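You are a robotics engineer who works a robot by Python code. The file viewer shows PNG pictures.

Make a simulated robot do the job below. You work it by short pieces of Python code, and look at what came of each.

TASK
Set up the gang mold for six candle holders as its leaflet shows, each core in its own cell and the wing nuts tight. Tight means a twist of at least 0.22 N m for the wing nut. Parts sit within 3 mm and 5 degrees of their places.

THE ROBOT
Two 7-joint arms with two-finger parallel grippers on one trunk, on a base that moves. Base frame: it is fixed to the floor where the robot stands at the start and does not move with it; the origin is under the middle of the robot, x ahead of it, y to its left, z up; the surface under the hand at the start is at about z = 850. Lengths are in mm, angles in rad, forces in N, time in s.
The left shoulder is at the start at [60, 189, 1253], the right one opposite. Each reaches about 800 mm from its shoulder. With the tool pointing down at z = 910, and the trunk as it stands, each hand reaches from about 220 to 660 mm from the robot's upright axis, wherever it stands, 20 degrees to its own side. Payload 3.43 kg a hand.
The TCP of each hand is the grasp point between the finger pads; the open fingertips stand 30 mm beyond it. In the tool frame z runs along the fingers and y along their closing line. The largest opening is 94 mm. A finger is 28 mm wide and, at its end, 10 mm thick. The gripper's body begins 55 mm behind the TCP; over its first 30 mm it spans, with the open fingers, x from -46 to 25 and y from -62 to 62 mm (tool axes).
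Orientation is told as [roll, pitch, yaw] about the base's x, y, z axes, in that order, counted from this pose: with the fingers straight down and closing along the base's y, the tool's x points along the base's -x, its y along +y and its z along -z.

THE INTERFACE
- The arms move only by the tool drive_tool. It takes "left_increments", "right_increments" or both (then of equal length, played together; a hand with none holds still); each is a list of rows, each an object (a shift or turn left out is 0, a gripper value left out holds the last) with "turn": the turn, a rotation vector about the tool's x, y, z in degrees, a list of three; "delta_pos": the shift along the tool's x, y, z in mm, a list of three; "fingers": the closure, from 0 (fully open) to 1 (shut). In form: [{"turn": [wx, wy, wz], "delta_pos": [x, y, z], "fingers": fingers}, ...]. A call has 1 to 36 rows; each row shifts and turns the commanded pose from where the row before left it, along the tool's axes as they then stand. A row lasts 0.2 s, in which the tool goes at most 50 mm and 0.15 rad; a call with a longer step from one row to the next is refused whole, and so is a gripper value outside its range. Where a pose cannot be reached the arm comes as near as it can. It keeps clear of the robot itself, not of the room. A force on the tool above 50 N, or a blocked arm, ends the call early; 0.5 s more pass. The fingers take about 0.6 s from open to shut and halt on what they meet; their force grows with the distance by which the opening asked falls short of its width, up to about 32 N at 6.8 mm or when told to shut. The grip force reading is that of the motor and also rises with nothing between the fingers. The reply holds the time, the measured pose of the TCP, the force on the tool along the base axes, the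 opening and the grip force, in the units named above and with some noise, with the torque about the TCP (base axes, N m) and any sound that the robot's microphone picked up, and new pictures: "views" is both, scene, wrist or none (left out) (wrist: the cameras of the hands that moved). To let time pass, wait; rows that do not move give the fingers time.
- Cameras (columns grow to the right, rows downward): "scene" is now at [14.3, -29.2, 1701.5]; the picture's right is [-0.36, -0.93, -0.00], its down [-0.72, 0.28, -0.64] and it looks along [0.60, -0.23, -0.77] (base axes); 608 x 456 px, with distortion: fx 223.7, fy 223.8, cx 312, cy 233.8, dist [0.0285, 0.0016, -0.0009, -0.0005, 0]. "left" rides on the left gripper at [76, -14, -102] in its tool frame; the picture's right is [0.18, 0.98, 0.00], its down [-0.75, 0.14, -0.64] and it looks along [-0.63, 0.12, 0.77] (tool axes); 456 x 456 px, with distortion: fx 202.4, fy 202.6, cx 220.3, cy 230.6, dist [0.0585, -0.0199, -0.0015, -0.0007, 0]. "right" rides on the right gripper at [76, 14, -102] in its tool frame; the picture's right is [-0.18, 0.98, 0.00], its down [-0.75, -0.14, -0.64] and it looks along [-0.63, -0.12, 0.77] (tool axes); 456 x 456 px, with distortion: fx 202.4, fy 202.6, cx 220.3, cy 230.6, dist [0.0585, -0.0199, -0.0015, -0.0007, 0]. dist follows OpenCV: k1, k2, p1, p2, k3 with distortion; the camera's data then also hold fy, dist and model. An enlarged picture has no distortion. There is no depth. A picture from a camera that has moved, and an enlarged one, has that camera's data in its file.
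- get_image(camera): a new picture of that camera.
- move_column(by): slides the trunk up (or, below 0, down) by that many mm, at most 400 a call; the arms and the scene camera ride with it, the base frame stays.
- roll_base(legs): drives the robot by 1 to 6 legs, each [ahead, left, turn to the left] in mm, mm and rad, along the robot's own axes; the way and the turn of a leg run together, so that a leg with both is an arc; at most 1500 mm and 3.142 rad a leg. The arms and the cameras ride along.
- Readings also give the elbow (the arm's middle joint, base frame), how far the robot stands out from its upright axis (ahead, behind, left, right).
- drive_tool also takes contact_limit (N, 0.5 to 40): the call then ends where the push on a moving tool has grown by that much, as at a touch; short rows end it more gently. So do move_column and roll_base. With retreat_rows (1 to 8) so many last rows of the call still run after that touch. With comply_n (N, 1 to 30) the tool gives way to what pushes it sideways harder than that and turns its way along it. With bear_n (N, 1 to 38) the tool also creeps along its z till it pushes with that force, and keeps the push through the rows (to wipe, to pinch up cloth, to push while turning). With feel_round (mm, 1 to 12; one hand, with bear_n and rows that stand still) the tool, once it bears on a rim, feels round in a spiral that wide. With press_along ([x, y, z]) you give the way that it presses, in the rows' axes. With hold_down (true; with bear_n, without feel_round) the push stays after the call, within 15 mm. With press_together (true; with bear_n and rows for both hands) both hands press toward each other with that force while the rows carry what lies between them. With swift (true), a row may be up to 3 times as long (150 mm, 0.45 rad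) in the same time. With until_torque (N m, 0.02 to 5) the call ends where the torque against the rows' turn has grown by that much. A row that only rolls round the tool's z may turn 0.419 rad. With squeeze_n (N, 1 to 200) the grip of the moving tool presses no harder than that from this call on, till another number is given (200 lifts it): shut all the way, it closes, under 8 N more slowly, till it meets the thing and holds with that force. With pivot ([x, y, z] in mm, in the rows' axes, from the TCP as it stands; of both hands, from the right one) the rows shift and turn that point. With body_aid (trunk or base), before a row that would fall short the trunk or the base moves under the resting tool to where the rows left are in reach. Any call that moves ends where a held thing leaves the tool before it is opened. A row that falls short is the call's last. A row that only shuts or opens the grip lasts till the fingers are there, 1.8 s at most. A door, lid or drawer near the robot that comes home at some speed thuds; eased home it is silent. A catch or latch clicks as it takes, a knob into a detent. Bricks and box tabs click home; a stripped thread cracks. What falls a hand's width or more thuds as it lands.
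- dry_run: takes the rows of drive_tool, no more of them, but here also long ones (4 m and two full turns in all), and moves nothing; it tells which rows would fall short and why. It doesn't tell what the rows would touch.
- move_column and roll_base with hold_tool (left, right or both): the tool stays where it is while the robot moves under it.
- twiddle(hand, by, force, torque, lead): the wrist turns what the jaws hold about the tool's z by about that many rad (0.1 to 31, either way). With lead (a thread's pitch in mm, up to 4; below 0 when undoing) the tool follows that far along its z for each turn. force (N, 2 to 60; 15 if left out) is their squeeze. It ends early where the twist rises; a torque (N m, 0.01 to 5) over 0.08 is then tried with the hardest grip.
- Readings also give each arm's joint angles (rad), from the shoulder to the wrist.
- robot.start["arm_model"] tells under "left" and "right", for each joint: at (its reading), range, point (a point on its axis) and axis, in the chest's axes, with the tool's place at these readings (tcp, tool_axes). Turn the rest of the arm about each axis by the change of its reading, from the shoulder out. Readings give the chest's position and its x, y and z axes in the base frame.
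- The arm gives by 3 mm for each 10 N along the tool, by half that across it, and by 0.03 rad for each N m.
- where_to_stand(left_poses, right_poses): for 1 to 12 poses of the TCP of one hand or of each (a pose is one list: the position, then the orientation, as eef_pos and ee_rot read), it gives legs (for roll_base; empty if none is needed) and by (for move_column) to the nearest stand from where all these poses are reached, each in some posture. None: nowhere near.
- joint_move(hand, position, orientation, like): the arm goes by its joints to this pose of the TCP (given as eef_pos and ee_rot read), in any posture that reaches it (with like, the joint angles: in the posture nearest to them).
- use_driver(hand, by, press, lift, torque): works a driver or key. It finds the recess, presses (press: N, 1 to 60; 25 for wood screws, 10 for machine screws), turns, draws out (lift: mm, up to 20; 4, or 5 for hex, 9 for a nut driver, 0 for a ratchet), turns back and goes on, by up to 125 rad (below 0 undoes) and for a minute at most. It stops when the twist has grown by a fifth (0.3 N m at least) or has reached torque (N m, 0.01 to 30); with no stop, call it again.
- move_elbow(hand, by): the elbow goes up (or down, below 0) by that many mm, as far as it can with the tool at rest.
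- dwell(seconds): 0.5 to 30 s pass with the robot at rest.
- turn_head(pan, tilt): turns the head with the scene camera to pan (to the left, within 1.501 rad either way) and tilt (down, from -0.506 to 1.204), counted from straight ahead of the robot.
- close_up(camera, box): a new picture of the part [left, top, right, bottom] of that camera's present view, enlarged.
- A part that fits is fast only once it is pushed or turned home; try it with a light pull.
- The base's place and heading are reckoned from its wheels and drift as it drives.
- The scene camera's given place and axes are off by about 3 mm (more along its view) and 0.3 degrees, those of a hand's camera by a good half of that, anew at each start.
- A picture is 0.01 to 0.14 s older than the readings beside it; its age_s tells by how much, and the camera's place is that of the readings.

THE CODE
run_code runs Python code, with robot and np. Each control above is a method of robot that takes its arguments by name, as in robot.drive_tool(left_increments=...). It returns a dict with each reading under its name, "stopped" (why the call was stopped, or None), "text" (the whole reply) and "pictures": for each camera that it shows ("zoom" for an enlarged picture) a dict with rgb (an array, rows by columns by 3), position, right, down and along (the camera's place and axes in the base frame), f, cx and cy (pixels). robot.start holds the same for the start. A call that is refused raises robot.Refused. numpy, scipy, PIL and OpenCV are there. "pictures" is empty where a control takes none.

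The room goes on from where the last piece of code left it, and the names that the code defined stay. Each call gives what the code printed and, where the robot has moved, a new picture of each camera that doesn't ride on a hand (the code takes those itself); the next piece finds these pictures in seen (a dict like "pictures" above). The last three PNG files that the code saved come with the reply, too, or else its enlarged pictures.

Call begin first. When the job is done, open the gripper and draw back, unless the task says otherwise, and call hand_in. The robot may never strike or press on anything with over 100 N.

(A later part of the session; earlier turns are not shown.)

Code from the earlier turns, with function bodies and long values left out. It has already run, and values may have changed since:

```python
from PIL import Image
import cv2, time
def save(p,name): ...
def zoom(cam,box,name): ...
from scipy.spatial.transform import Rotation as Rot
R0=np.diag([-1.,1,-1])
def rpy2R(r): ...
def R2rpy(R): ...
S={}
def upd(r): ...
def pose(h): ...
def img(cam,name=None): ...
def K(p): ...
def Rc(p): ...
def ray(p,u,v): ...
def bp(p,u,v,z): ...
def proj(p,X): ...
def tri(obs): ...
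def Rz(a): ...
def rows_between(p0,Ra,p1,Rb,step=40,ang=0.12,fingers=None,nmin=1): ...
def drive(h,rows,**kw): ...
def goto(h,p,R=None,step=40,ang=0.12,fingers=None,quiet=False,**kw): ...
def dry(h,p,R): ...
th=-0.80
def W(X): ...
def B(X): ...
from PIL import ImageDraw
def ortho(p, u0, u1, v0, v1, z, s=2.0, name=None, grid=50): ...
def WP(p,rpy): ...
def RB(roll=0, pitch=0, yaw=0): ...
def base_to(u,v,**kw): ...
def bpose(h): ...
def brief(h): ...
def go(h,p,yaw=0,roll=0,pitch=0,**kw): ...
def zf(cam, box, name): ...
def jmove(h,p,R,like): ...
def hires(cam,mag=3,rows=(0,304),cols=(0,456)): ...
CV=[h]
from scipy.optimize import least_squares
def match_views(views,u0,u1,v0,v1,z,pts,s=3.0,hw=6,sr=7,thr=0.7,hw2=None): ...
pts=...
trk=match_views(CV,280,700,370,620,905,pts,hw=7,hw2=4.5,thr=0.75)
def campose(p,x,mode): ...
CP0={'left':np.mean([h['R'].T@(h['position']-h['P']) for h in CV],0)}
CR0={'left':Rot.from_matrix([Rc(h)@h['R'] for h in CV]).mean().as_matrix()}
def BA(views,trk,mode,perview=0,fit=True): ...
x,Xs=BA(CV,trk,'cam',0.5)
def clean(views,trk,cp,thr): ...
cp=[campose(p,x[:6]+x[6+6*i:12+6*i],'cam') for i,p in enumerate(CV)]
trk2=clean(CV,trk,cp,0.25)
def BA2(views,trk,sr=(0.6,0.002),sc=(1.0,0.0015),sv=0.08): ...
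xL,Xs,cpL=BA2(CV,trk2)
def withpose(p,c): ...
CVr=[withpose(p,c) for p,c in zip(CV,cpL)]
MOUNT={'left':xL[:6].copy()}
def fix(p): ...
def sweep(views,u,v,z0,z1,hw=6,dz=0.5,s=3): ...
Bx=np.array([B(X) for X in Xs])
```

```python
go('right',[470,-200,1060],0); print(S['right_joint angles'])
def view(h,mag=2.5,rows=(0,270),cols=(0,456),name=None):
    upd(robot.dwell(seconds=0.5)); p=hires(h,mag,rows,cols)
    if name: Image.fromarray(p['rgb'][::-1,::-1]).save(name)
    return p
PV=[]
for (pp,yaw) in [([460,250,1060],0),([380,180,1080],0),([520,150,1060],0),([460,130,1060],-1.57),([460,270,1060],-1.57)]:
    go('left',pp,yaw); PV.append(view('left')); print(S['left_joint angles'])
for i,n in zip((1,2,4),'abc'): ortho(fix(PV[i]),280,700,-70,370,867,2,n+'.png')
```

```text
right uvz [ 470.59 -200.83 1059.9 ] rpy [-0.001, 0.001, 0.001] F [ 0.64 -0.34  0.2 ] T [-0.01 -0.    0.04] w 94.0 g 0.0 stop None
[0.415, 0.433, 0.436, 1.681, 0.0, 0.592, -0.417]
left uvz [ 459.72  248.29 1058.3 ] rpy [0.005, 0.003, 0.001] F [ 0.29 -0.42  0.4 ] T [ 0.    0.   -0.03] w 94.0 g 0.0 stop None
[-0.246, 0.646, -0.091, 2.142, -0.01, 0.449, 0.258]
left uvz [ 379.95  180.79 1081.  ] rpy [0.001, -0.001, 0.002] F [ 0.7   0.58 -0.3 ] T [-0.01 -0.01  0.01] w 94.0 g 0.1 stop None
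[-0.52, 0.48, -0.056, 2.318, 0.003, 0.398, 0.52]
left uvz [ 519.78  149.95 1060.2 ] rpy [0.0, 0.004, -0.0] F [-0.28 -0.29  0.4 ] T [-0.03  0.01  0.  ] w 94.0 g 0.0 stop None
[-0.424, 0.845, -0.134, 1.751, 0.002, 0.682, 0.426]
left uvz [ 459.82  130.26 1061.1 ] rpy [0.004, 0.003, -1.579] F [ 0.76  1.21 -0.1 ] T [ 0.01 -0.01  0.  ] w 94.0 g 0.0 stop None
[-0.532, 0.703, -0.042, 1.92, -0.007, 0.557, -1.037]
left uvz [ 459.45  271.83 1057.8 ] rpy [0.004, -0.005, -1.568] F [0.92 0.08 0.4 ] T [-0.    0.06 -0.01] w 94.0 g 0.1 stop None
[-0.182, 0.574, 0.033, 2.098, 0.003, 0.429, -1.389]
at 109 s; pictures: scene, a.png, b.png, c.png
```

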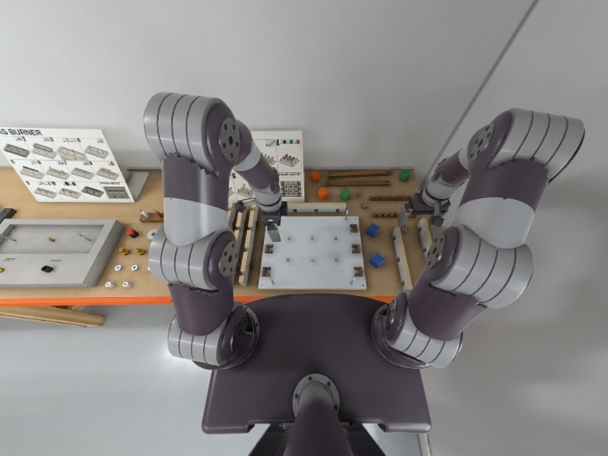

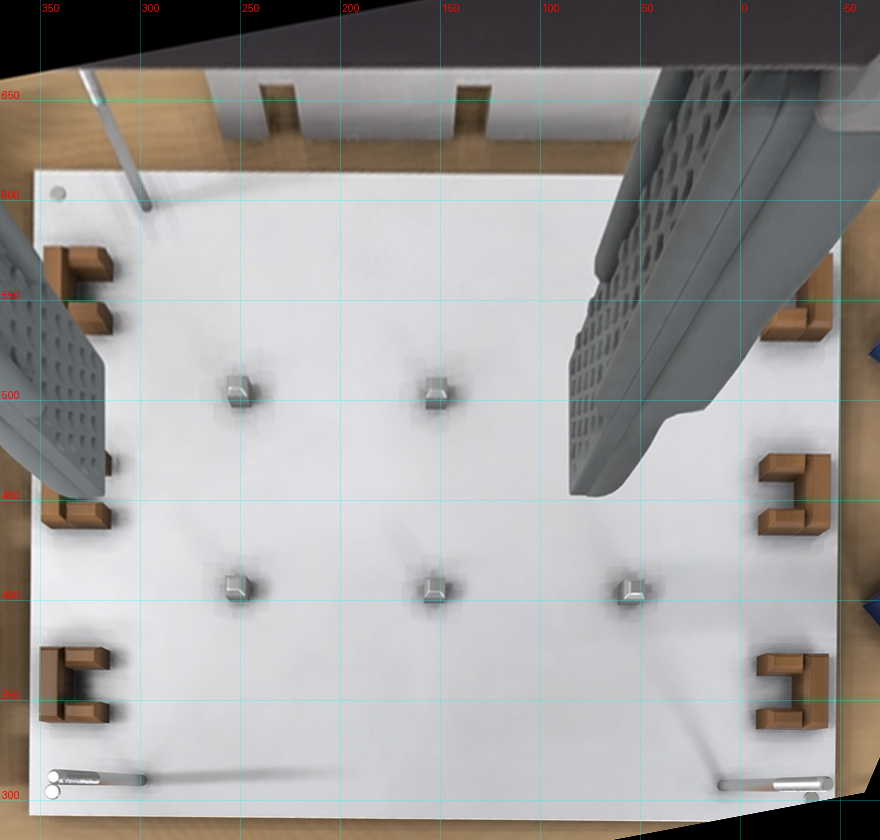

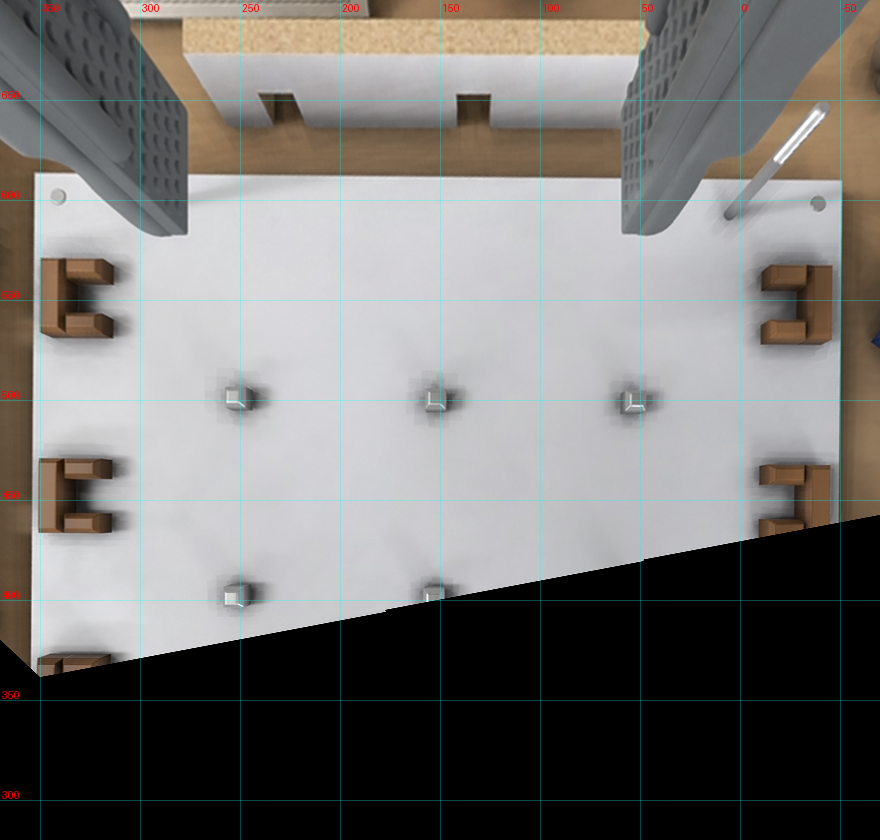

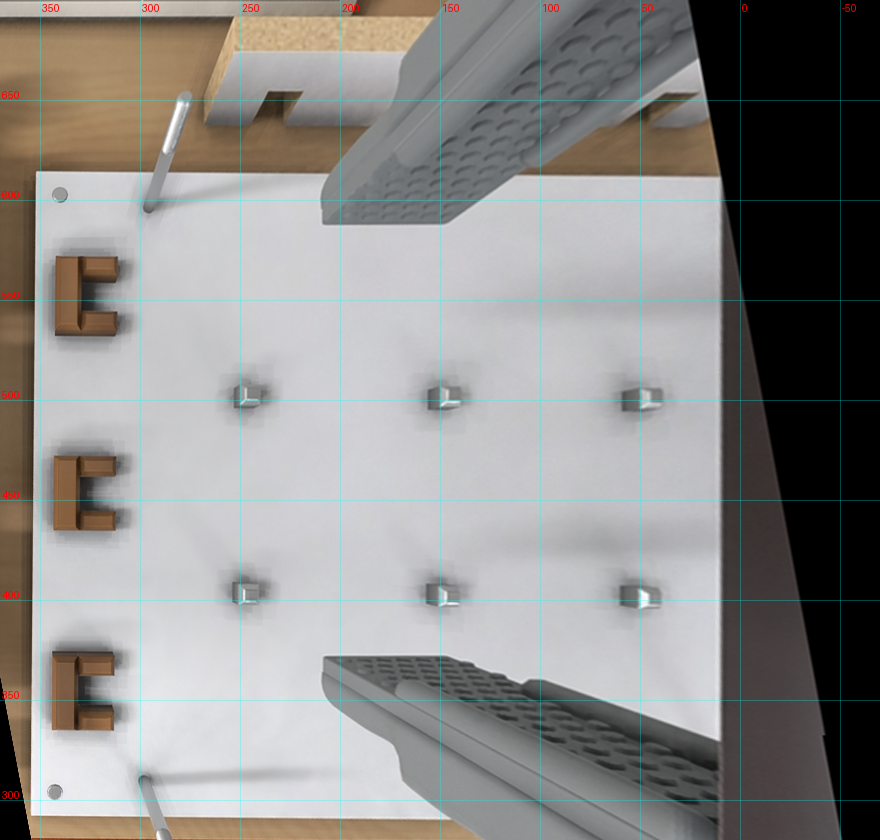

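```python
def patch(p,u,v,z,hw,s=8): return ortho(p,u-hw,u+hw,v-hw,v+hw,z,s)
def montage(ims,name,ncol=5,labels=None,cross=True):
    h,w=ims[0].shape[:2];n=len(ims);nr=-(-n//ncol)
    M=Image.new('RGB',(w*min(n,ncol),h*nr))
    for i,a in enumerate(ims):
        im=Image.fromarray(a);d=ImageDraw.Draw(im,'RGBA')
        if cross: d.line([(w/2,0),(w/2,h)],fill=(255,0,0,110));d.line([(0,h/2),(w,h/2)],fill=(255,0,0,110))
        if labels: d.text((3,3),str(labels[i]),fill=(255,0,0,255))
        M.paste(im,((i%ncol)*w,(i//ncol)*h))
    M.save(name)
PVf=[fix(p) for p in PV]
ALL=PVf+[CVr[6],CVr[5],CVr[2]]
scr=[(603,340),(304,343),(598,-39),(300,-36)]
montage([patch(p,u,v,868,12,6) for (u,v) in scr for p in ALL],'a.png',8)
```

```text
at 109 s; pictures: a.png
```

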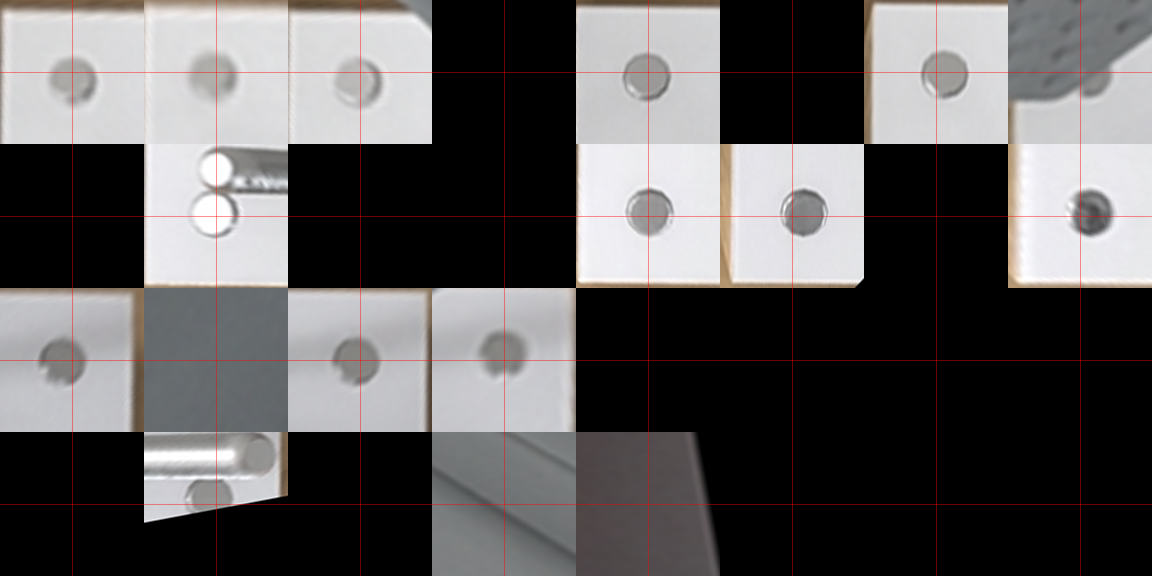

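```python
go('left',[452,200,990],0,fingers=1.0)
go('left',[452,200,912],0)
TV=[view('left',name='a.png')]
def zmove(h,dz,step=2.0,**kw):
    p,R=pose(h); n=max(1,int(np.ceil(abs(dz)/step)))
    rows=[{'delta_pos':[float(x) for x in R.T@np.array([0,0,dz/n])]} for i in range(n)]
    r=drive(h,rows,**kw); brief(h); return r
r=zmove('left',-22,step=1.0,contact_limit=2.5); print(r['text'])
for i in range(3):
    drive('left',[{}]); brief('left')
zmove('left',60,step=20)
```

```text
left uvz [451.33 197.88 989.1 ] rpy [-0.003, 0.005, 0.006] F [-0.08  0.49  0.5 ] T [-0.01  0.01 -0.02] w 0.2 g 24.9 stop None
left uvz [451.7  201.99 913.9 ] rpy [-0.001, -0.001, -0.003] F [ 0.22 -0.35 -0.1 ] T [-0.04 -0.   -0.01] w 0.2 g 24.6 stop None
left uvz [451.49 201.63 898.7 ] rpy [-0.002, -0.003, -0.003] F [ 0.01 -0.85  0.  ] T [-0.    0.01 -0.01] w 0.2 g 24.5 stop stopped in row 16 (left hand): the force on the tool changed by as much as was asked; the commanded pose now lies on the row's line, as far along as the tool got
t: 116.9
left_eef_pos: [459.2, -183.4, 898.7]
left_ee_rot: [-0.002, -0.003, -0.803]
left_wrist_force: [-0.6, -0.6, 0.0]
left_torque: [0.01, 0.01, -0.01]
left_width: 0.2
left_grip_force: 24.5
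left_joint angles: [-0.374, 0.976, 0.204, 1.831, 0.016, 0.126, 0.353]
left_elbow: [434.2, -117.6, 1370.5]
right_eef_pos: [183.5, -478.7, 1058.4]
right_ee_rot: [-0.001, 0.001, -0.799]
right_wrist_force: [-0.1, -0.5, 0.2]
right_torque: [0.02, -0.01, 0.01]
right_width: 94.0
right_grip_force: 0.1
right_joint angles: [0.415, 0.433, 0.436, 1.681, -0.003, 0.592, -0.414]
right_elbow: [120.1, -304.1, 1471.0]
left joints allow a turn about the tool's z of: [3.491, -2.618]
trunk travel left (down, up): [-823.0, 167.0]
robot x, y, heading: [143.8, 66.4, -0.8]
stands out: [472.0, 264.0, 273.0, 410.0]
chest position: [142.1, 62.4, 1249.9]
chest axes: [[0.6963, -0.7177, -0.002], [0.7177, 0.6963, 0.001], [0.0007, -0.0021, 1.0]]
head pan, tilt: [0.0, 1.051]
stopped in row 16 (left hand): the force on the tool changed by as much as was asked; the commanded pose now lies on the row's line, as far along as the tool got
left uvz [451.28 201.7  898.9 ] rpy [-0.002, -0.003, -0.003] F [-0.    0.14 -0.6 ] T [ 0.01 -0.01  0.01] w 0.2 g 25.3 stop None
left uvz [451.49 201.63 898.8 ] rpy [-0.002, -0.003, -0.003] F [ 0.93 -0.48  0.6 ] T [0.   0.   0.02] w 0.2 g 24.7 stop None
left uvz [451.42 201.7  898.9 ] rpy [-0.002, -0.003, -0.003] F [ 0.   -0.14 -0.8 ] T [-0.02  0.04 -0.01] w 0.2 g 24.8 stop None
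left uvz [452.78 200.8  958.7 ] rpy [-0.002, -0.003, -0.003] F [ 0.01 -0.71  0.8 ] T [ 0.01 -0.04 -0.01] w 0.2 g 25.3 stop None
at 119 s; pictures: scene, a.png
```

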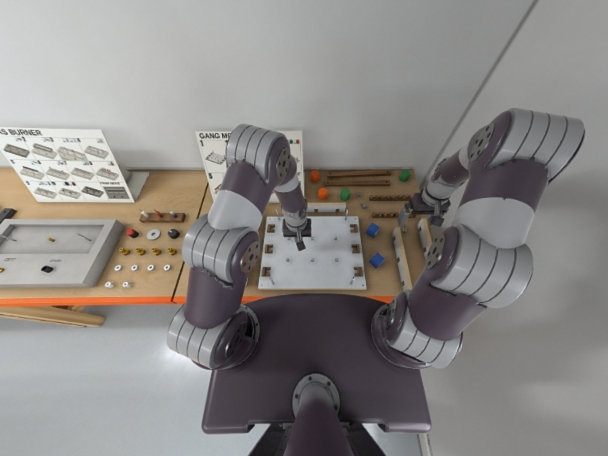

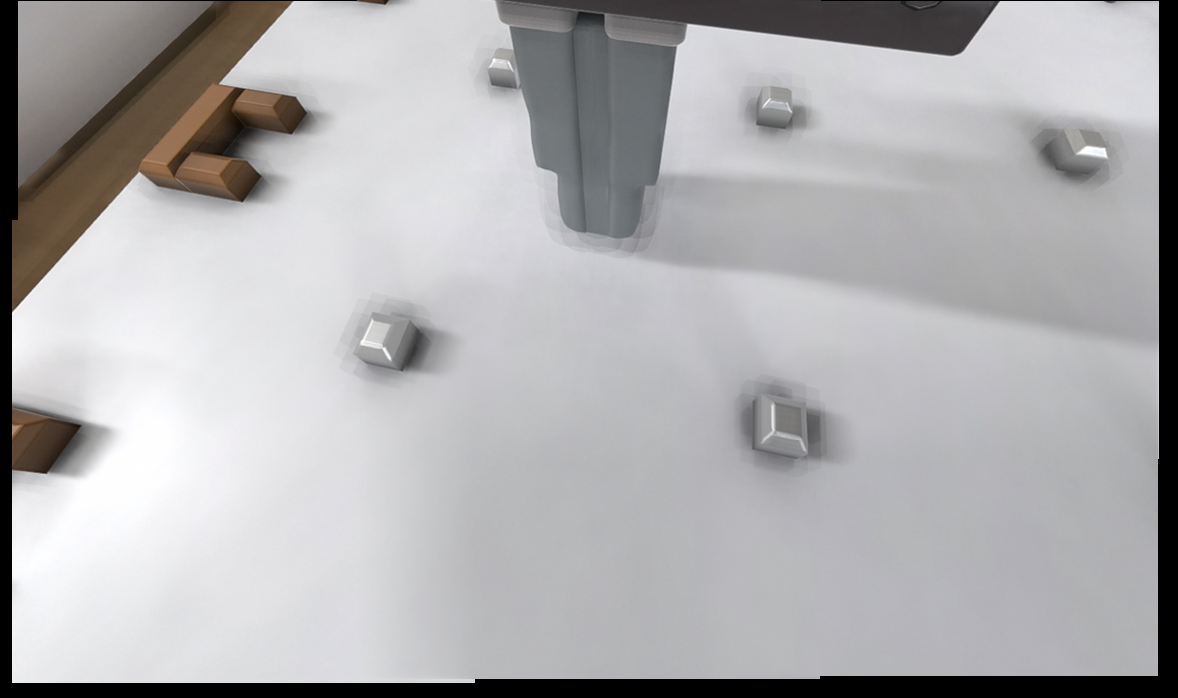

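```python
def sample(p,X):
    sh=X.shape[:-1];c=(X.reshape(-1,3)-np.array(p['position']))@Rc(p).T
    mx=c[:,0]/c[:,2]*p['f']+p['cx'];my=c[:,1]/c[:,2]*p['f']+p['cy'];mx[c[:,2]<=1]=-9
    return cv2.remap(p['rgb'],mx.reshape(sh[0],-1).astype('f4'),my.reshape(sh[0],-1).astype('f4'),cv2.INTER_LINEAR).reshape(*sh,3).astype('f4')
from scipy.ndimage import gaussian_filter1d
def chroma(a): return (a[...,0]-a[...,2])/(a.sum(-1)+30)*300
def gray(a): return a.mean(-1)
def edges(p,A,Bp,nrm,w=3,seg=8,feat=chroma,sign=1,minj=10,test=None,ds=0.1,sig=0.35):
    # A,Bp,nrm in world; returns world points of the strongest edge (feat rises along nrm*sign)
    A=np.array(A,float);Bp=np.array(Bp,float);nrm=np.array(nrm,float);L=np.linalg.norm(Bp-A);n=max(1,int(L/seg));out=[]
    t=np.arange(-w-1.5,w+1.5+1e-6,ds);k=int(1.5/ds)
    for i in range(n):
        ss=(i+np.linspace(0,1,12))/n
        X=A+ss[:,None,None]*(Bp-A)+t[None,:,None]*nrm
        a=sample(p,X)
        if a.max(-1).min()<2: continue
        m=a.mean(0);f=feat(m);g=gaussian_filter1d(f,sig/ds,order=1)*(sign or 1)
        if sign==0: g=np.abs(g)
        j=k+int(np.argmax(g[k:-k]))
        if j in(k,len(t)-k-1): continue
        kk=int(1.2/ds);jump=(f[j+kk]-f[j-kk]);jump=abs(jump) if sign==0 else jump*sign
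        if jump<minj or (test and not test(m[j-kk],m[j+kk])): continue
        d=(g[j-1]-g[j+1])/(2*(g[j-1]-2*g[j]+g[j+1])+1e-12)
        out.append(A+(i+0.5)/n*(Bp-A)+(t[j]+d*ds)*nrm)
    return out
def MF(m): # mold frame: m=(cu,cv,yaw,z) -> function mold coords to world
    return lambda X: W(np.array([m[0],m[1],m[3]])+Rz(m[2])@np.array(X,float))
def MFi(m): return lambda X: Rz(-m[2])@(B(X)-np.array([m[0],m[1],m[3]]))
m0=[451.5,152,-0.009,869.5];hu,hv=160.5,200.5
def plate_edges(p,m,hu,hv,w=4):
    F=MF(m);out=[]
    for ax,sg in((0,1),(0,-1),(1,1),(1,-1)):
        if ax==0: A,Bq,n=[sg*hu,-hv+4,0],[sg*hu,hv-4,0],[sg,0,0]
        else: A,Bq,n=[-hu+4,sg*hv,0],[hu-4,sg*hv,0],[0,sg,0]
        for X in edges(p,F(A),F(Bq),F(n)-F([0,0,0]),w=w,seg=12,feat=gray,sign=-1,minj=15,test=lambda a,b:gray(a)>140 and chroma(a)<9 and chroma(b)>14):
            out.append((ax,sg,proj(p,X)[0]))
    return out
RAW=PV+TV+CV
E=[plate_edges(p,m0,hu,hv) for p in PVf+[fix(TV[0])]+CVr]
print([len(e) for e in E])
def camrays(p,uvs):
    uvs=np.array(uvs).reshape(-1,2);return np.c_[(uvs[:,0]-p['cx'])/p['f'],(uvs[:,1]-p['cy'])/p['f'],np.ones(len(uvs))]
base=PVf+[fix(TV[0])]+CVr
def pert(p,d):
    Rm=Rc(p);return np.array(p['position'])+d[:3],Rm@Rot.from_rotvec(d[3:]).as_matrix().T
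def res(x,det=False):
    m=x[:4];out=[]
    for i,(p,e) in enumerate(zip(base,E)):
        if not e: continue
        C,Rm=pert(p,x[6+6*i:12+6*i]);w=camrays(p,[q[2] for q in e])@Rm
        X=C+w*((m[3]-C[2])/w[:,2])[:,None];Y=((X@Rz(th))-[m[0],m[1],0])@Rz(m[2])
        out+=[Y[k,q[0]]*q[1]-x[4+q[0]] for k,q in enumerate(e)]
    if det: return np.array(out)
    out=np.array(out)/0.25;out=np.sign(out)*np.sqrt(np.log1p(out**2))
    sg=np.array([[.45]*3+[.0009]*3]*6+[[.2]*3+[.0004]*3]*7)
    return np.r_[out,(x[6:].reshape(-1,6)/sg).ravel()]
sol=least_squares(res,np.r_[m0,hu,hv,np.zeros(6*13)],x_scale=np.r_[1,1,.003,1,1,1,np.tile([1,1,1,.003,.003,.003],13)])
print(sol.x[:6],sol.x[2],np.percentile(np.abs(res(sol.x,True)),[50,90]));print(sol.x[6:].reshape(-1,6)*[1,1,1,1e3,1e3,1e3])
print(np.sqrt(np.diag(np.linalg.inv(sol.jac.T@sol.jac)))[:6])
m1=sol.x[:4].copy();hu,hv=sol.x[4:6]
PVr=[withpose(p,pert(p,sol.x[6+6*i:12+6*i])) for i,p in enumerate(base)]
```

```text
[50, 86, 52, 50, 62, 7, 20, 32, 33, 61, 21, 18, 10]
[451.7  152.14  -0.01 868.98 160.47 200.51] -0.00885895441712614 [0.04 0.1 ]
[[ 0.32 -0.54  0.62 -1.57  0.36  0.28]
 [-0.13 -0.97  0.23  0.22  0.17  0.14]
 [ 0.76 -0.82  0.18 -0.58  0.03 -0.19]
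 [-0.03 -0.43 -0.55 -0.34 -0.81 -0.04]
 [-0.62 -0.62  0.64 -0.2   0.12 -0.48]
 [-0.55 -0.53 -0.87 -0.4   1.03 -0.37]
 [ 0.22  0.    0.07 -0.13 -0.22  0.18]
 [ 0.04 -0.06  0.06 -0.13 -0.05  0.05]
 [-0.25  0.03  0.18 -0.01  0.38 -0.22]
 [-0.45  0.17 -0.17  0.48  0.37 -0.54]
 [-0.07  0.24 -0.14  0.37  0.07 -0.1 ]
 [ 0.29  0.14  0.02  0.11 -0.31  0.14]
 [ 0.27  0.26 -0.07  0.25 -0.31 -0.19]]
[0.12 0.23 0.   0.23 0.13 0.16]
at 119 s; pictures: none, as the robot has not moved
```

```python
ORG=W([m1[0],m1[1],0]); th=th+m1[2]; ZP=869.0
def Wv(X): return Rz(th)@np.array(X,float)
def Bv(X): return Rz(-th)@np.array(X,float)
def W(X): return Wv(X)+ORG
def B(X): return Bv(np.array(X,float)-ORG)
def brief(h):
    p,e=bpose(h)
    print(h,'uvz',p,'rpy',[round(float(x),4) for x in e],'F',Bv(S[h+'_wrist_force']),'T',Bv(S[h+'_torque']),'w',S[h+'_width'],'g',S[h+'_grip_force'],'stop',S['stopped'])
def ortho(p,u0,u1,v0,v1,z,s=2.0,name=None,grid=50):
    us=u1-np.arange(int(round((u1-u0)*s)))/s;vs=v1-np.arange(int(round((v1-v0)*s)))/s
    U,V=np.meshgrid(us,vs,indexing='ij')
    X=np.stack([U,V,np.full_like(U,z)],-1).reshape(-1,3)@Rz(th).T+ORG
    c=(X-np.array(p['position']))@Rc(p).T
    x=c[:,0]/c[:,2];y=c[:,1]/c[:,2]
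    k1,k2,p1_,p2_,k3=np.array(p.get('dist',np.zeros(5)),float)
    r2=x*x+y*y;f=1+k1*r2+k2*r2*r2
    xd=x*f+2*p1_*x*y+p2_*(r2+2*x*x);yd=y*f+p1_*(r2+2*y*y)+2*p2_*x*y
    mx=(xd*p['f']+p['cx']);my=(yd*p.get('fy',p['f'])+p['cy'])
    bad=(c[:,2]<=0)|((r2>4)&(k1!=0));mx[bad]=-5
    o=cv2.remap(p['rgb'],mx.reshape(U.shape).astype('f4'),my.reshape(U.shape).astype('f4'),cv2.INTER_CUBIC)
    if name:
        im=Image.fromarray(o);d=ImageDraw.Draw(im,'RGBA')
        if grid:
            for u in np.arange(np.ceil(u0/grid)*grid,u1,grid):
                y=(u1-u)*s;d.line([(0,y),(o.shape[1],y)],fill=(0,255,255,70));d.text((2,y-11),'%d'%u,fill=(255,0,0,255))
            for v in np.arange(np.ceil(v0/grid)*grid,v1,grid):
                x=(v1-v)*s;d.line([(x,0),(x,o.shape[0])],fill=(0,255,255,70));d.text((x+2,2),'%d'%v,fill=(255,0,0,255))
        im.save(name)
    return o
print([B(p['position']) for p in PVr[:6]])
print('holder top',sweep([PVr[i] for i in(0,2,4,6,8,9,10)],0,182,870,890,10))
print('peg top',sweep([PVr[i] for i in(0,1,2,4,5)],-48,96,870,890,5))
ortho(PVr[4],-30,30,150,205,ZP,12,'a.png',grid=5)
ortho(PVr[5],-60,-36,-12,12,ZP,24,'b.png',grid=2)
ortho(PVr[4],-30,30,150,205,ZP+12,12,'c.png',grid=5);
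```

```text
[array([ -67.37,   81.13, 1160.95]), array([-146.86,   13.18, 1182.23]), array([  -5.62,  -16.76, 1161.51]), array([  -5.31,   53.45, 1161.35]), array([  -7.27,  194.14, 1159.44]), array([ -76.28,   35.04, 1013.69])]
holder top (880.0, 0.88)
peg top (880.0, 0.68)
at 119 s; pictures: a.png, b.png, c.png
```

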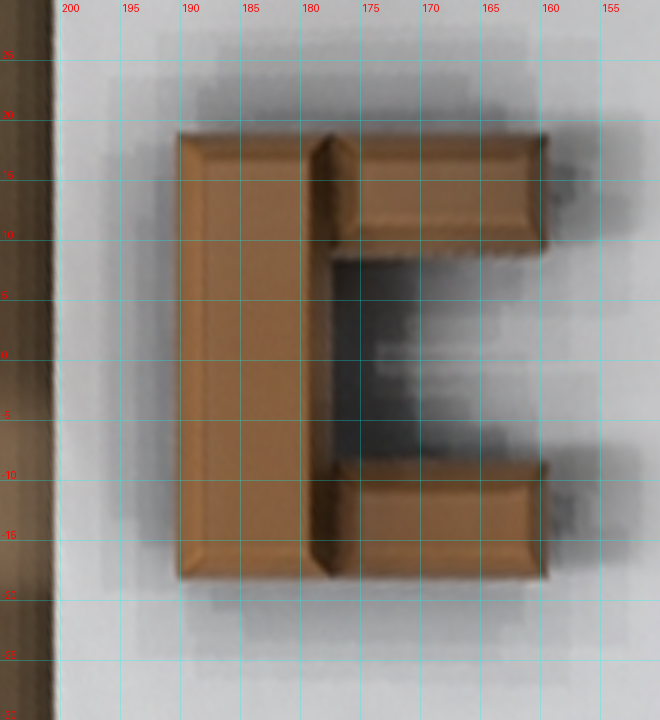

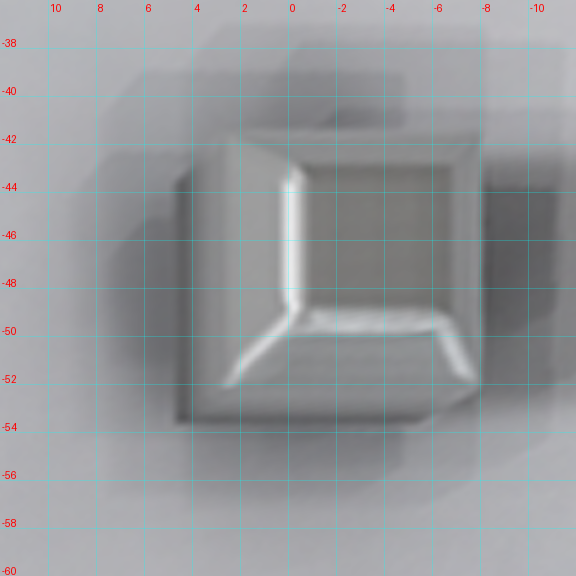

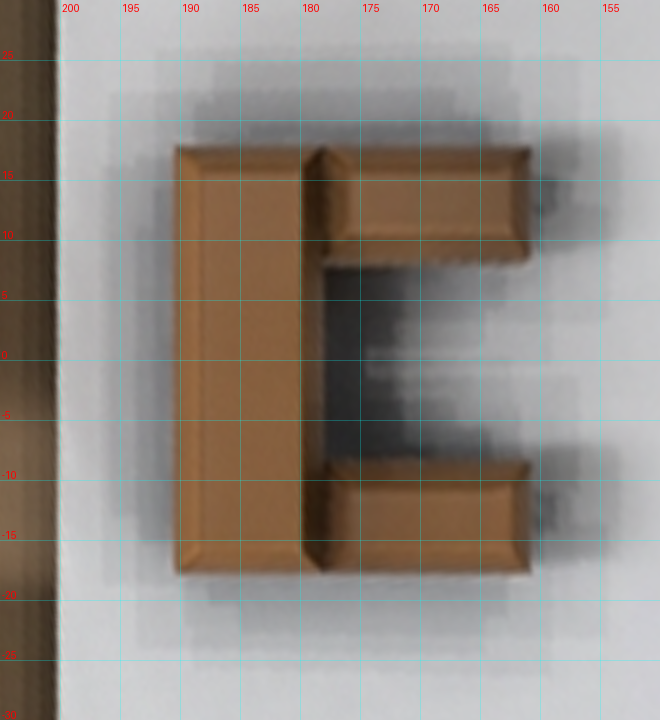

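```python
def cedges(p,A,Bp,nrm,w=2.5,seg=8,minj=14,ds=0.1,sig=0.3,test=None):
    # strongest colour edge across a segment; returns world points
    A=np.array(A,float);Bp=np.array(Bp,float);L=np.linalg.norm(Bp-A);n=max(1,int(L/seg));out=[]
    t=np.arange(-w-1.5,w+1.5+1e-6,ds);k=int(1.5/ds)
    for i in range(n):
        ss=(i+np.linspace(0,1,24))/n
        a=sample(p,A+ss[:,None,None]*(Bp-A)+t[None,:,None]*nrm)
        if a.max(-1).min()<2: continue
        m=a.mean(0);f=np.c_[gray(m)*0.5,(m[:,0]-m[:,2])*1.2]
        g=np.linalg.norm(gaussian_filter1d(f,sig/ds,order=1,axis=0),axis=1)
        j=k+int(np.argmax(g[k:-k]))
        if j in(k,len(t)-k-1): continue
        kk=int(1.2/ds)
        if np.linalg.norm(f[j+kk]-f[j-kk])<minj or (test and not test(m[j-kk],m[j+kk])): continue
        d=(g[j-1]-g[j+1])/(2*(g[j-1]-2*g[j]+g[j+1])+1e-12)
        out.append(A+(i+0.5)/n*(Bp-A)+(t[j]+d*ds)*nrm)
    return out
chip=lambda a,b: gray(a)>110 and chroma(a)>15
LSEG=[(-178,-152.5),(-135.5,-56.5),(-39.5,39.5),(56.5,135.5),(152.5,178)]
def wall_fit(views,m,segs,w=2.5,ends=True,verbose=True,it=2):
    # m=(u,v,yaw,ztop), wall along its own x
    m=np.array(m,float)
    for _ in range(it):
        F=MF(m);Fi=MFi(m);D=[]
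        for p in views:
            for a,b in segs:
                for sg in(1,-1):
                    for X in cedges(p,F([a+3,8*sg,0]),F([b-3,8*sg,0]),F([0,sg,0])-F([0,0,0]),w=w,test=chip):
                        y=Fi(X);D.append(([0,1,y[0],sg,0],y[1]-8*sg))
                if ends:
                    for e,sg in((a,-1),(b,1)):
                        for X in cedges(p,F([e,-5,0]),F([e,5,0]),F([sg,0,0])-F([0,0,0]),w=w,seg=10,test=chip,minj=8):
                            y=Fi(X);D.append(([1,0,0,0,sg],y[0]-e))
        A=np.array([d[0] for d in D],float);b=np.array([d[1] for d in D])
        s=least_squares(lambda x:np.r_[A@x-b,x*[.01,.01,.01,.1,.1]],np.zeros(5),loss='cauchy',f_scale=0.3,x_scale=[1,1,.01,1,1]);x=s.x
        m[:2]+=(Rz(m[2])@[x[0],x[1],0])[:2];m[2]+=x[2]
    if verbose: print('wall',m[:2],round(m[2],4),'extra half w,l',x[3:],'n',int((A[:,1]==1).sum()),int((A[:,0]==1).sum()),'res',np.percentile(np.abs(A@x-b),[50,85]))
    return m
LW=[wall_fit(PVr[6:],[30.7,v,0.002,906.7],LSEG) for v in (255.5,305.7,356)]
```

```text
wall [ 30.25 255.09] -0.0001 extra half w,l [-0.01  0.19] n 371 55 res [0.16 0.48]
wall [ 30.25 305.73] -0.0005 extra half w,l [0.16 0.19] n 356 47 res [0.26 0.54]
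wall [ 30.24 356.35] 0.0006 extra half w,l [0.01 0.18] n 346 50 res [0.21 0.4 ]
at 119 s; pictures: none, as the robot has not moved
```

```python
def fine(h,p,yaw=0,roll=0,pitch=0,tol=0.6,atol=0.0025,n=3,**kw):
    R=RB(roll,pitch,yaw)
    for i in range(n):
        P,Rm=pose(h);e=np.linalg.norm(P-W(p));a=np.linalg.norm(Rot.from_matrix(Rm.T@R).as_rotvec())
        if e<tol*1.5 and a<atol*1.3: break
        r=goto(h,W(p),R,quiet=True,**kw)
        if r['stopped']: return r
    brief(h)
def op(w): return float(np.clip(1-w/94,0,1))
go('left',[30,150,1090],0,fingers=op(32))
go('right',[20,-340,1120],0)
r=upd(robot.move_column(by=-70)); print(S['chest position'])
go('left',[30.25,255.1,1000],0)
fine('left',[30.25,255.1,950],0); print(S['left_joint angles'])
p=view('left',name='a.png'); wall_fit([fix(p)],LW[0],LSEG)
```

```text
left uvz [  31.75  148.92 1090.6 ] rpy [0.001, -0.007, -0.0061] F [ 0.56  0.44 -0.1 ] T [ 0.03 -0.03 -0.02] w 32.0 g 0.1 stop None
right uvz [  20.06 -338.47 1120.5 ] rpy [-0.002, 0.005, -0.0021] F [-0.4  -0.86  0.2 ] T [ 0.01  0.08 -0.01] w 94.0 g 0.2 stop None
[143.0, 63.5, 1182.5]
left uvz [  30.93  256.27 1001.  ] rpy [0.001, 0.0, 0.0059] F [ 0.21  0.22 -0.8 ] T [ 0.   -0.03 -0.05] w 32.0 g 0.1 stop None
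left uvz [ 32.2 256.3 950.4] rpy [-0.0, 0.004, 0.0039] F [-0.42 -0.15 -0.2 ] T [ 0.02 -0.01 -0.02] w 32.0 g 0.0 stop None
[0.195, 0.675, 0.138, 1.915, 0.0, 0.415, -0.199]
wall [ 29.54 254.97] -0.0001 extra half w,l [0.85 0.12] n 22 4 res [0.01 0.02]
at 127 s; pictures: scene, a.png
```

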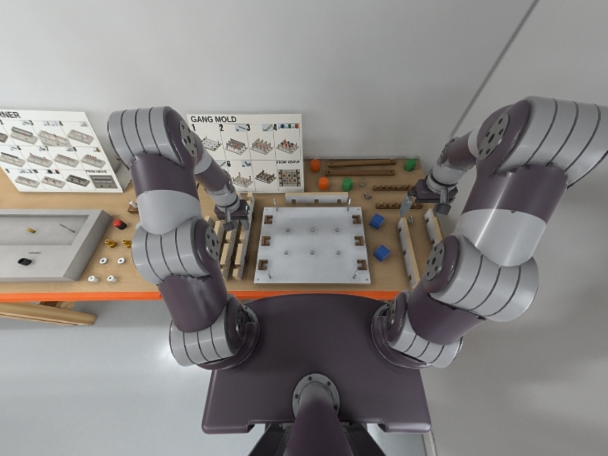

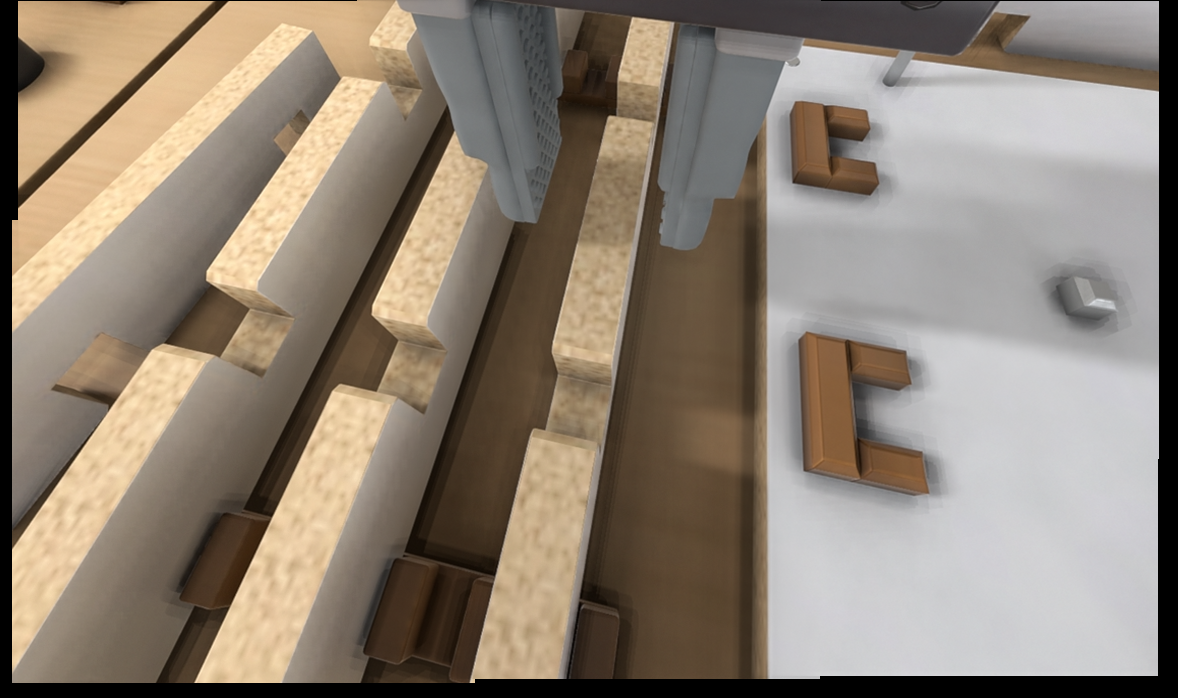

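```python
def rel(h,d=(0,0,0),rot=(0,0,0),step=40,fingers=None,quiet=False,pad=0,**kw):
    P,R=pose(h);rows=rows_between(P,R,P+Wv(d),Rot.from_rotvec(Wv(rot)).as_matrix()@R,step,0.12,fingers)+[{}]*pad
    r=drive(h,rows,**kw)
    if not quiet or r['stopped']: brief(h)
    return r
def sh(h):
    p,e=bpose(h);print(p,e*1000,S[h+'_joint angles'])
sh('left')
for d in [(-0.5,0,0)]*5+[(0.5,0,0)]*5+[(0,-0.5,0)]*4+[(0,0.5,0)]*4:
    rel('left',d,quiet=True);print(d,end=' ');sh('left')
for d in [(0,0,-.002)]*4+[(0,0,.002)]*4:
    rel('left',rot=d,quiet=True);print(d,end=' ');sh('left')
```

```text
[ 32.2 256.3 950.4] [-0.    4.    3.86] [0.195, 0.675, 0.138, 1.915, -0.002, 0.414, -0.199]
(-0.5, 0, 0) [ 32.2 256.3 950.4] [-0.    4.    3.86] [0.195, 0.675, 0.138, 1.915, -0.002, 0.414, -0.199]
(-0.5, 0, 0) [ 31.56 256.36 951.7 ] [-0.    2.    3.86] [0.195, 0.674, 0.14, 1.918, -0.002, 0.412, -0.199]
(-0.5, 0, 0) [ 31.5  256.28 951.7 ] [-0.    4.    3.86] [0.195, 0.674, 0.14, 1.918, -0.002, 0.412, -0.199]
(-0.5, 0, 0) [ 31.5  256.28 951.7 ] [-0.    4.    3.86] [0.195, 0.674, 0.14, 1.918, -0.002, 0.412, -0.199]
(-0.5, 0, 0) [ 29.3  256.59 950.1 ] [-0.    4.    3.86] [0.195, 0.672, 0.141, 1.922, -0.002, 0.408, -0.199]
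(0.5, 0, 0) [ 29.44 256.59 950.  ] [-0.    4.    3.86] [0.195, 0.672, 0.141, 1.922, -0.002, 0.408, -0.199]
(0.5, 0, 0) [ 31.51 255.86 949.4 ] [-0.    4.    3.86] [0.194, 0.674, 0.14, 1.918, -0.002, 0.412, -0.197]
(0.5, 0, 0) [ 31.58 255.79 949.4 ] [-0.    4.    3.86] [0.194, 0.674, 0.14, 1.918, -0.002, 0.412, -0.197]
(0.5, 0, 0) [ 32.01 255.66 950.8 ] [-0.    4.    3.86] [0.194, 0.675, 0.14, 1.915, -0.002, 0.414, -0.197]
(0.5, 0, 0) [ 32.15 255.66 950.8 ] [-0.    4.    3.86] [0.194, 0.675, 0.14, 1.915, -0.002, 0.414, -0.197]
(0, -0.5, 0) [ 32.07 255.73 950.8 ] [-0.    4.    3.86] [0.194, 0.675, 0.14, 1.915, -0.002, 0.414, -0.197]
(0, -0.5, 0) [ 30.7  254.14 951.  ] [-0.    4.    3.86] [0.19, 0.674, 0.14, 1.915, -0.002, 0.414, -0.194]
(0, -0.5, 0) [ 32.97 253.77 951.3 ] [-0.    4.    3.86] [0.19, 0.675, 0.138, 1.913, -0.002, 0.417, -0.194]
(0, -0.5, 0) [ 33.11 253.78 951.2 ] [-0.    4.    3.86] [0.19, 0.675, 0.138, 1.913, -0.002, 0.417, -0.194]
(0, 0.5, 0) [ 33.08 254.91 949.6 ] [-0.    4.    3.86] [0.188, 0.677, 0.14, 1.911, -0.002, 0.415, -0.192]
(0, 0.5, 0) [ 32.29 255.53 950.  ] [-0.    4.    3.86] [0.192, 0.677, 0.14, 1.911, 0.0, 0.415, -0.195]
(0, 0.5, 0) [ 32.36 255.6  950.  ] [-0.    4.    3.86] [0.192, 0.677, 0.14, 1.911, 0.0, 0.415, -0.195]
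(0, 0.5, 0) [ 32.93 255.61 951.4 ] [-0.    4.    3.86] [0.194, 0.677, 0.138, 1.911, 0.0, 0.417, -0.197]
(0, 0, -0.002) [ 32.86 255.54 951.6 ] [ 0.    1.   -2.14] [0.194, 0.677, 0.138, 1.911, -0.002, 0.419, -0.204]
(0, 0, -0.002) [ 32.93 255.47 951.7 ] [ 0.    3.   -5.14] [0.194, 0.677, 0.138, 1.909, -0.002, 0.419, -0.204]
(0, 0, -0.002) [ 32.93 255.47 951.7 ] [ 0.    3.   -5.14] [0.194, 0.677, 0.138, 1.909, -0.002, 0.419, -0.204]
(0, 0, -0.002) [ 32.86 255.54 951.7 ] [ 0.    3.   -5.14] [0.194, 0.677, 0.138, 1.909, -0.002, 0.419, -0.204]
(0, 0, 0.002) [ 32.86 255.54 951.7 ] [ 0.    3.   -5.14] [0.194, 0.677, 0.138, 1.909, -0.002, 0.419, -0.204]
(0, 0, 0.002) [ 32.86 255.54 951.7 ] [ 0.    3.   -5.14] [0.194, 0.677, 0.138, 1.909, -0.002, 0.419, -0.204]
(0, 0, 0.002) [ 32.86 255.54 951.7 ] [ 0.    3.   -5.14] [0.194, 0.677, 0.138, 1.909, -0.002, 0.419, -0.204]
(0, 0, 0.002) [ 32.93 255.47 951.7 ] [ 0.    3.   -5.14] [0.194, 0.677, 0.138, 1.909, -0.002, 0.419, -0.204]
at 137 s; pictures: scene
```

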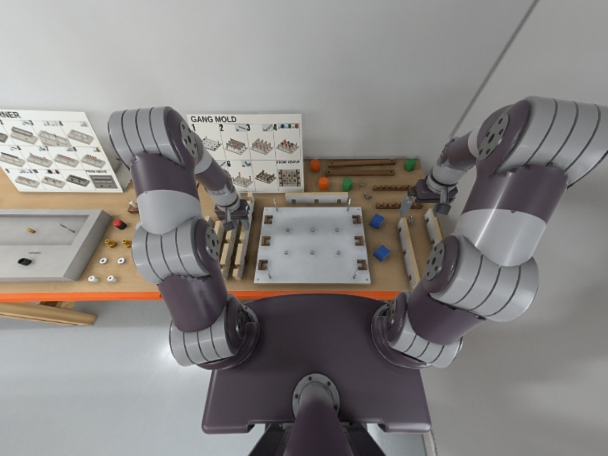

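```python
def tex_match(ref,p,pts,z,s=4.0,hw=5,sr=4,thr=0.75):
    pts=np.array(pts,float);m=hw+sr+2
    u0,v0=pts.min(0)-m;u1,v1=pts.max(0)+m
    O=[cv2.GaussianBlur(cv2.cvtColor(ortho(q,u0,u1,v0,v1,z,s),cv2.COLOR_RGB2GRAY).astype('f4'),(0,0),1.0) for q in(ref,p)]
    a=int(hw*s);b=int(sr*s);out=[]
    for u,v in pts:
        y=int(round((u1-u)*s));x=int(round((v1-v)*s))
        T=O[0][y-a:y+a+1,x-a:x+a+1];Wn=O[1][y-a-b:y+a+b+1,x-a-b:x+a+b+1]
        if T.min()<5 or T.std()<1.5: continue
        mm=cv2.matchTemplate(Wn,T,cv2.TM_CCOEFF_NORMED);_,mv,_,(mx,my)=cv2.minMaxLoc(mm)
        if mv<thr or mx in(0,2*b) or my in(0,2*b): continue
        dx=(mm[my,mx-1]-mm[my,mx+1])/(2*(mm[my,mx-1]-2*mv+mm[my,mx+1]));dy=(mm[my-1,mx]-mm[my+1,mx])/(2*(mm[my-1,mx]-2*mv+mm[my+1,mx]))
        out.append((W([u1-y/s,v1-x/s,z]),proj(p,W([u1-(y+my+dy-b)/s,v1-(x+mx+dx-b)/s,z]))[0]))
    return out
def pnp(p,cor,sp=1.0,sr=0.002,sv=0.1):
    X=np.array([c[0] for c in cor]);d=camrays(p,[c[1] for c in cor])
    def res(x,det=False):
        C,Rm=pert(p,x);c=(X-C)@Rm.T;e=(c[:,:2]-d[:,:2]*c[:,2:])
        if det: return np.linalg.norm(e,axis=1)
        e=e.ravel()/sv;return np.r_[np.sign(e)*np.sqrt(np.log1p(e**2)),x[:3]/sp,x[3:]/sr]
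    best=None
    s0=least_squares(lambda x:np.r_[((lambda C,Rm:(lambda c:(c[:,:2]-d[:,:2]*c[:,2:]).ravel())((X-C)@Rm.T))(*pert(p,x))),x[:3]/sp*.3,x[3:]/sr*.3],np.zeros(6),loss='soft_l1',f_scale=0.2,x_scale=[1,1,1,.003,.003,.003])
    s=least_squares(res,s0.x,x_scale=[1,1,1,.003,.003,.003])
    q=withpose(p,pert(p,s.x));q['fit']=(len(cor),round(float(np.median(res(s.x,True))),3));return q
def tcp_of(q):
    h=q['cam'];x=MOUNT[h];R1=Rot.from_rotvec(x[3:6]).as_matrix().T@Rc(q);R=R1.T@CR0[h]
    P=np.array(q['position'])-R1.T@x[:3]-R@CP0[h];return P,R
def btcp(q):
    P,R=tcp_of(q);return B(P),Rot.from_matrix(Rz(-th)@R@R0.T).as_euler('xyz')
def tile(h,box):
    p=robot.close_up(camera=h,box=[int(b) for b in box])['pictures']['zoom'];p['cam']=h
    if h!='scene':p['P'],p['R']=pose(h)
    return p
WPTS=[(30.25+x,v) for v in(255.1,305.7,356.35) for x in list(range(-128,-60,11))+list(range(-33,34,11))+list(range(62,130,11))]
def loc():
    p=fix(tile('left',[170,0,420,250]));cor=tex_match(REF,p,WPTS,906.7)
    return pnp(p,cor)
p=fix(view('left'));REF=pnp(p,tex_match(PVr[6],p,WPTS,906.7)+tex_match(PVr[7],p,WPTS,906.7));print(REF['fit'],btcp(REF))
for d in [(0,0,0)]+[(-0.5,0,0)]*6+[(0,-0.5,0)]*4+[(0,0.5,0)]*4+[(0,0,5),(0,0,-5),(10,0,0),(-10,0,0)]:
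    rel('left',d,quiet=True,pad=1);q=loc();a,b=btcp(q);c,e=bpose('left');print(d,'cam',a,b*1000,'read',c,e*1000,q['fit'])
```

```text
(61, 0.126) (array([ 33.21, 255.39, 950.14]), array([ 0.,  0., -0.]))
(0, 0, 0) cam [ 33.2  255.41 950.17] [ 0.16  3.77 -4.13] read [ 32.86 255.54 951.7 ] [ 0.    3.   -5.14] (31, 0.022)
(-0.5, 0, 0) cam [ 33.21 255.41 950.19] [ 0.09  3.75 -4.17] read [ 32.93 255.47 951.7 ] [ 0.    3.   -5.14] (31, 0.02)
(-0.5, 0, 0) cam [ 32.15 255.3  950.46] [-0.18  3.45 -4.07] read [ 32.64 255.75 951.2 ] [ 0.    3.   -5.14] (31, 0.023)
(-0.5, 0, 0) cam [ 32.17 255.28 950.42] [-0.18  3.77 -4.13] read [ 32.64 255.75 951.2 ] [ 0.    3.   -5.14] (31, 0.022)
(-0.5, 0, 0) cam [ 31.1  255.12 950.61] [ 0.26  3.21 -4.1 ] read [ 29.97 255.12 951.7 ] [ 0.    3.   -5.14] (30, 0.023)
(-0.5, 0, 0) cam [ 31.11 255.13 950.62] [ 0.02  3.53 -4.2 ] read [ 30.04 255.05 951.7 ] [ 0.    3.   -5.14] (30, 0.02)
(-0.5, 0, 0) cam [ 30.08 256.09 949.75] [ 0.05  3.67 -3.9 ] read [ 29.98 257.45 949.4 ] [ 0.    3.   -5.14] (29, 0.02)
(0, -0.5, 0) cam [ 30.02 255.17 950.12] [-0.    3.85 -4.22] read [ 30.08 256.39 951.4 ] [ 0.    3.   -5.14] (30, 0.02)
(0, -0.5, 0) cam [ 30.09 255.3  950.13] [-0.15  3.87 -4.09] read [ 30.15 256.47 951.4 ] [ 0.    3.   -5.14] (31, 0.022)
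(0, -0.5, 0) cam [ 30.06 254.02 950.35] [ 0.08  3.7  -4.47] read [ 29.19 255.17 951.2 ] [ 0.    3.   -5.14] (29, 0.024)
(0, -0.5, 0) cam [ 30.07 254.16 950.34] [-0.22  3.69 -4.21] read [ 29.18 255.31 951.2 ] [ 0.    3.   -5.14] (29, 0.024)
(0, 0.5, 0) cam [ 30.08 254.15 950.34] [-0.22  3.89 -4.25] read [ 29.18 255.31 951.2 ] [ 0.    3.   -5.14] (29, 0.021)
(0, 0.5, 0) cam [ 30.08 254.14 950.34] [-0.19  3.84 -4.26] read [ 29.11 255.24 951.2 ] [ 0.    3.   -5.14] (29, 0.023)
(0, 0.5, 0) cam [ 30.08 255.09 949.5 ] [ 0.06  3.88 -4.01] read [ 30.02 255.75 949.  ] [ 0.    3.   -5.14] (29, 0.022)
(0, 0.5, 0) cam [ 29.94 255.76 949.91] [ 0.22  3.99 -3.99] read [ 29.94 256.39 949.3 ] [ 0.    3.   -5.14] (30, 0.018)
(0, 0, 5) cam [ 29.7  255.58 955.7 ] [-0.12  3.21 -4.13] read [ 28.52 256.64 955.  ] [ 0.    3.   -5.14] (31, 0.023)
(0, 0, -5) cam [ 29.88 255.41 949.95] [ 0.22  3.8  -4.11] read [ 29.24 256.09 951.  ] [ 0.    3.   -5.14] (31, 0.027)
(10, 0, 0) cam [ 39.58 255.2  949.38] [ 0.17  4.84 -4.45] read [ 38.93 255.82 949.3 ] [-0.    5.   -5.14] (24, 0.02)
(-10, 0, 0) cam [ 29.63 255.61 949.94] [ 0.14  2.04 -3.72] read [ 27.68 256.19 950.7 ] [ 0.    2.   -5.14] (28, 0.019)
at 148 s; pictures: scene, 315_zoom.png, 317_zoom.png, 319_zoom.png
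```

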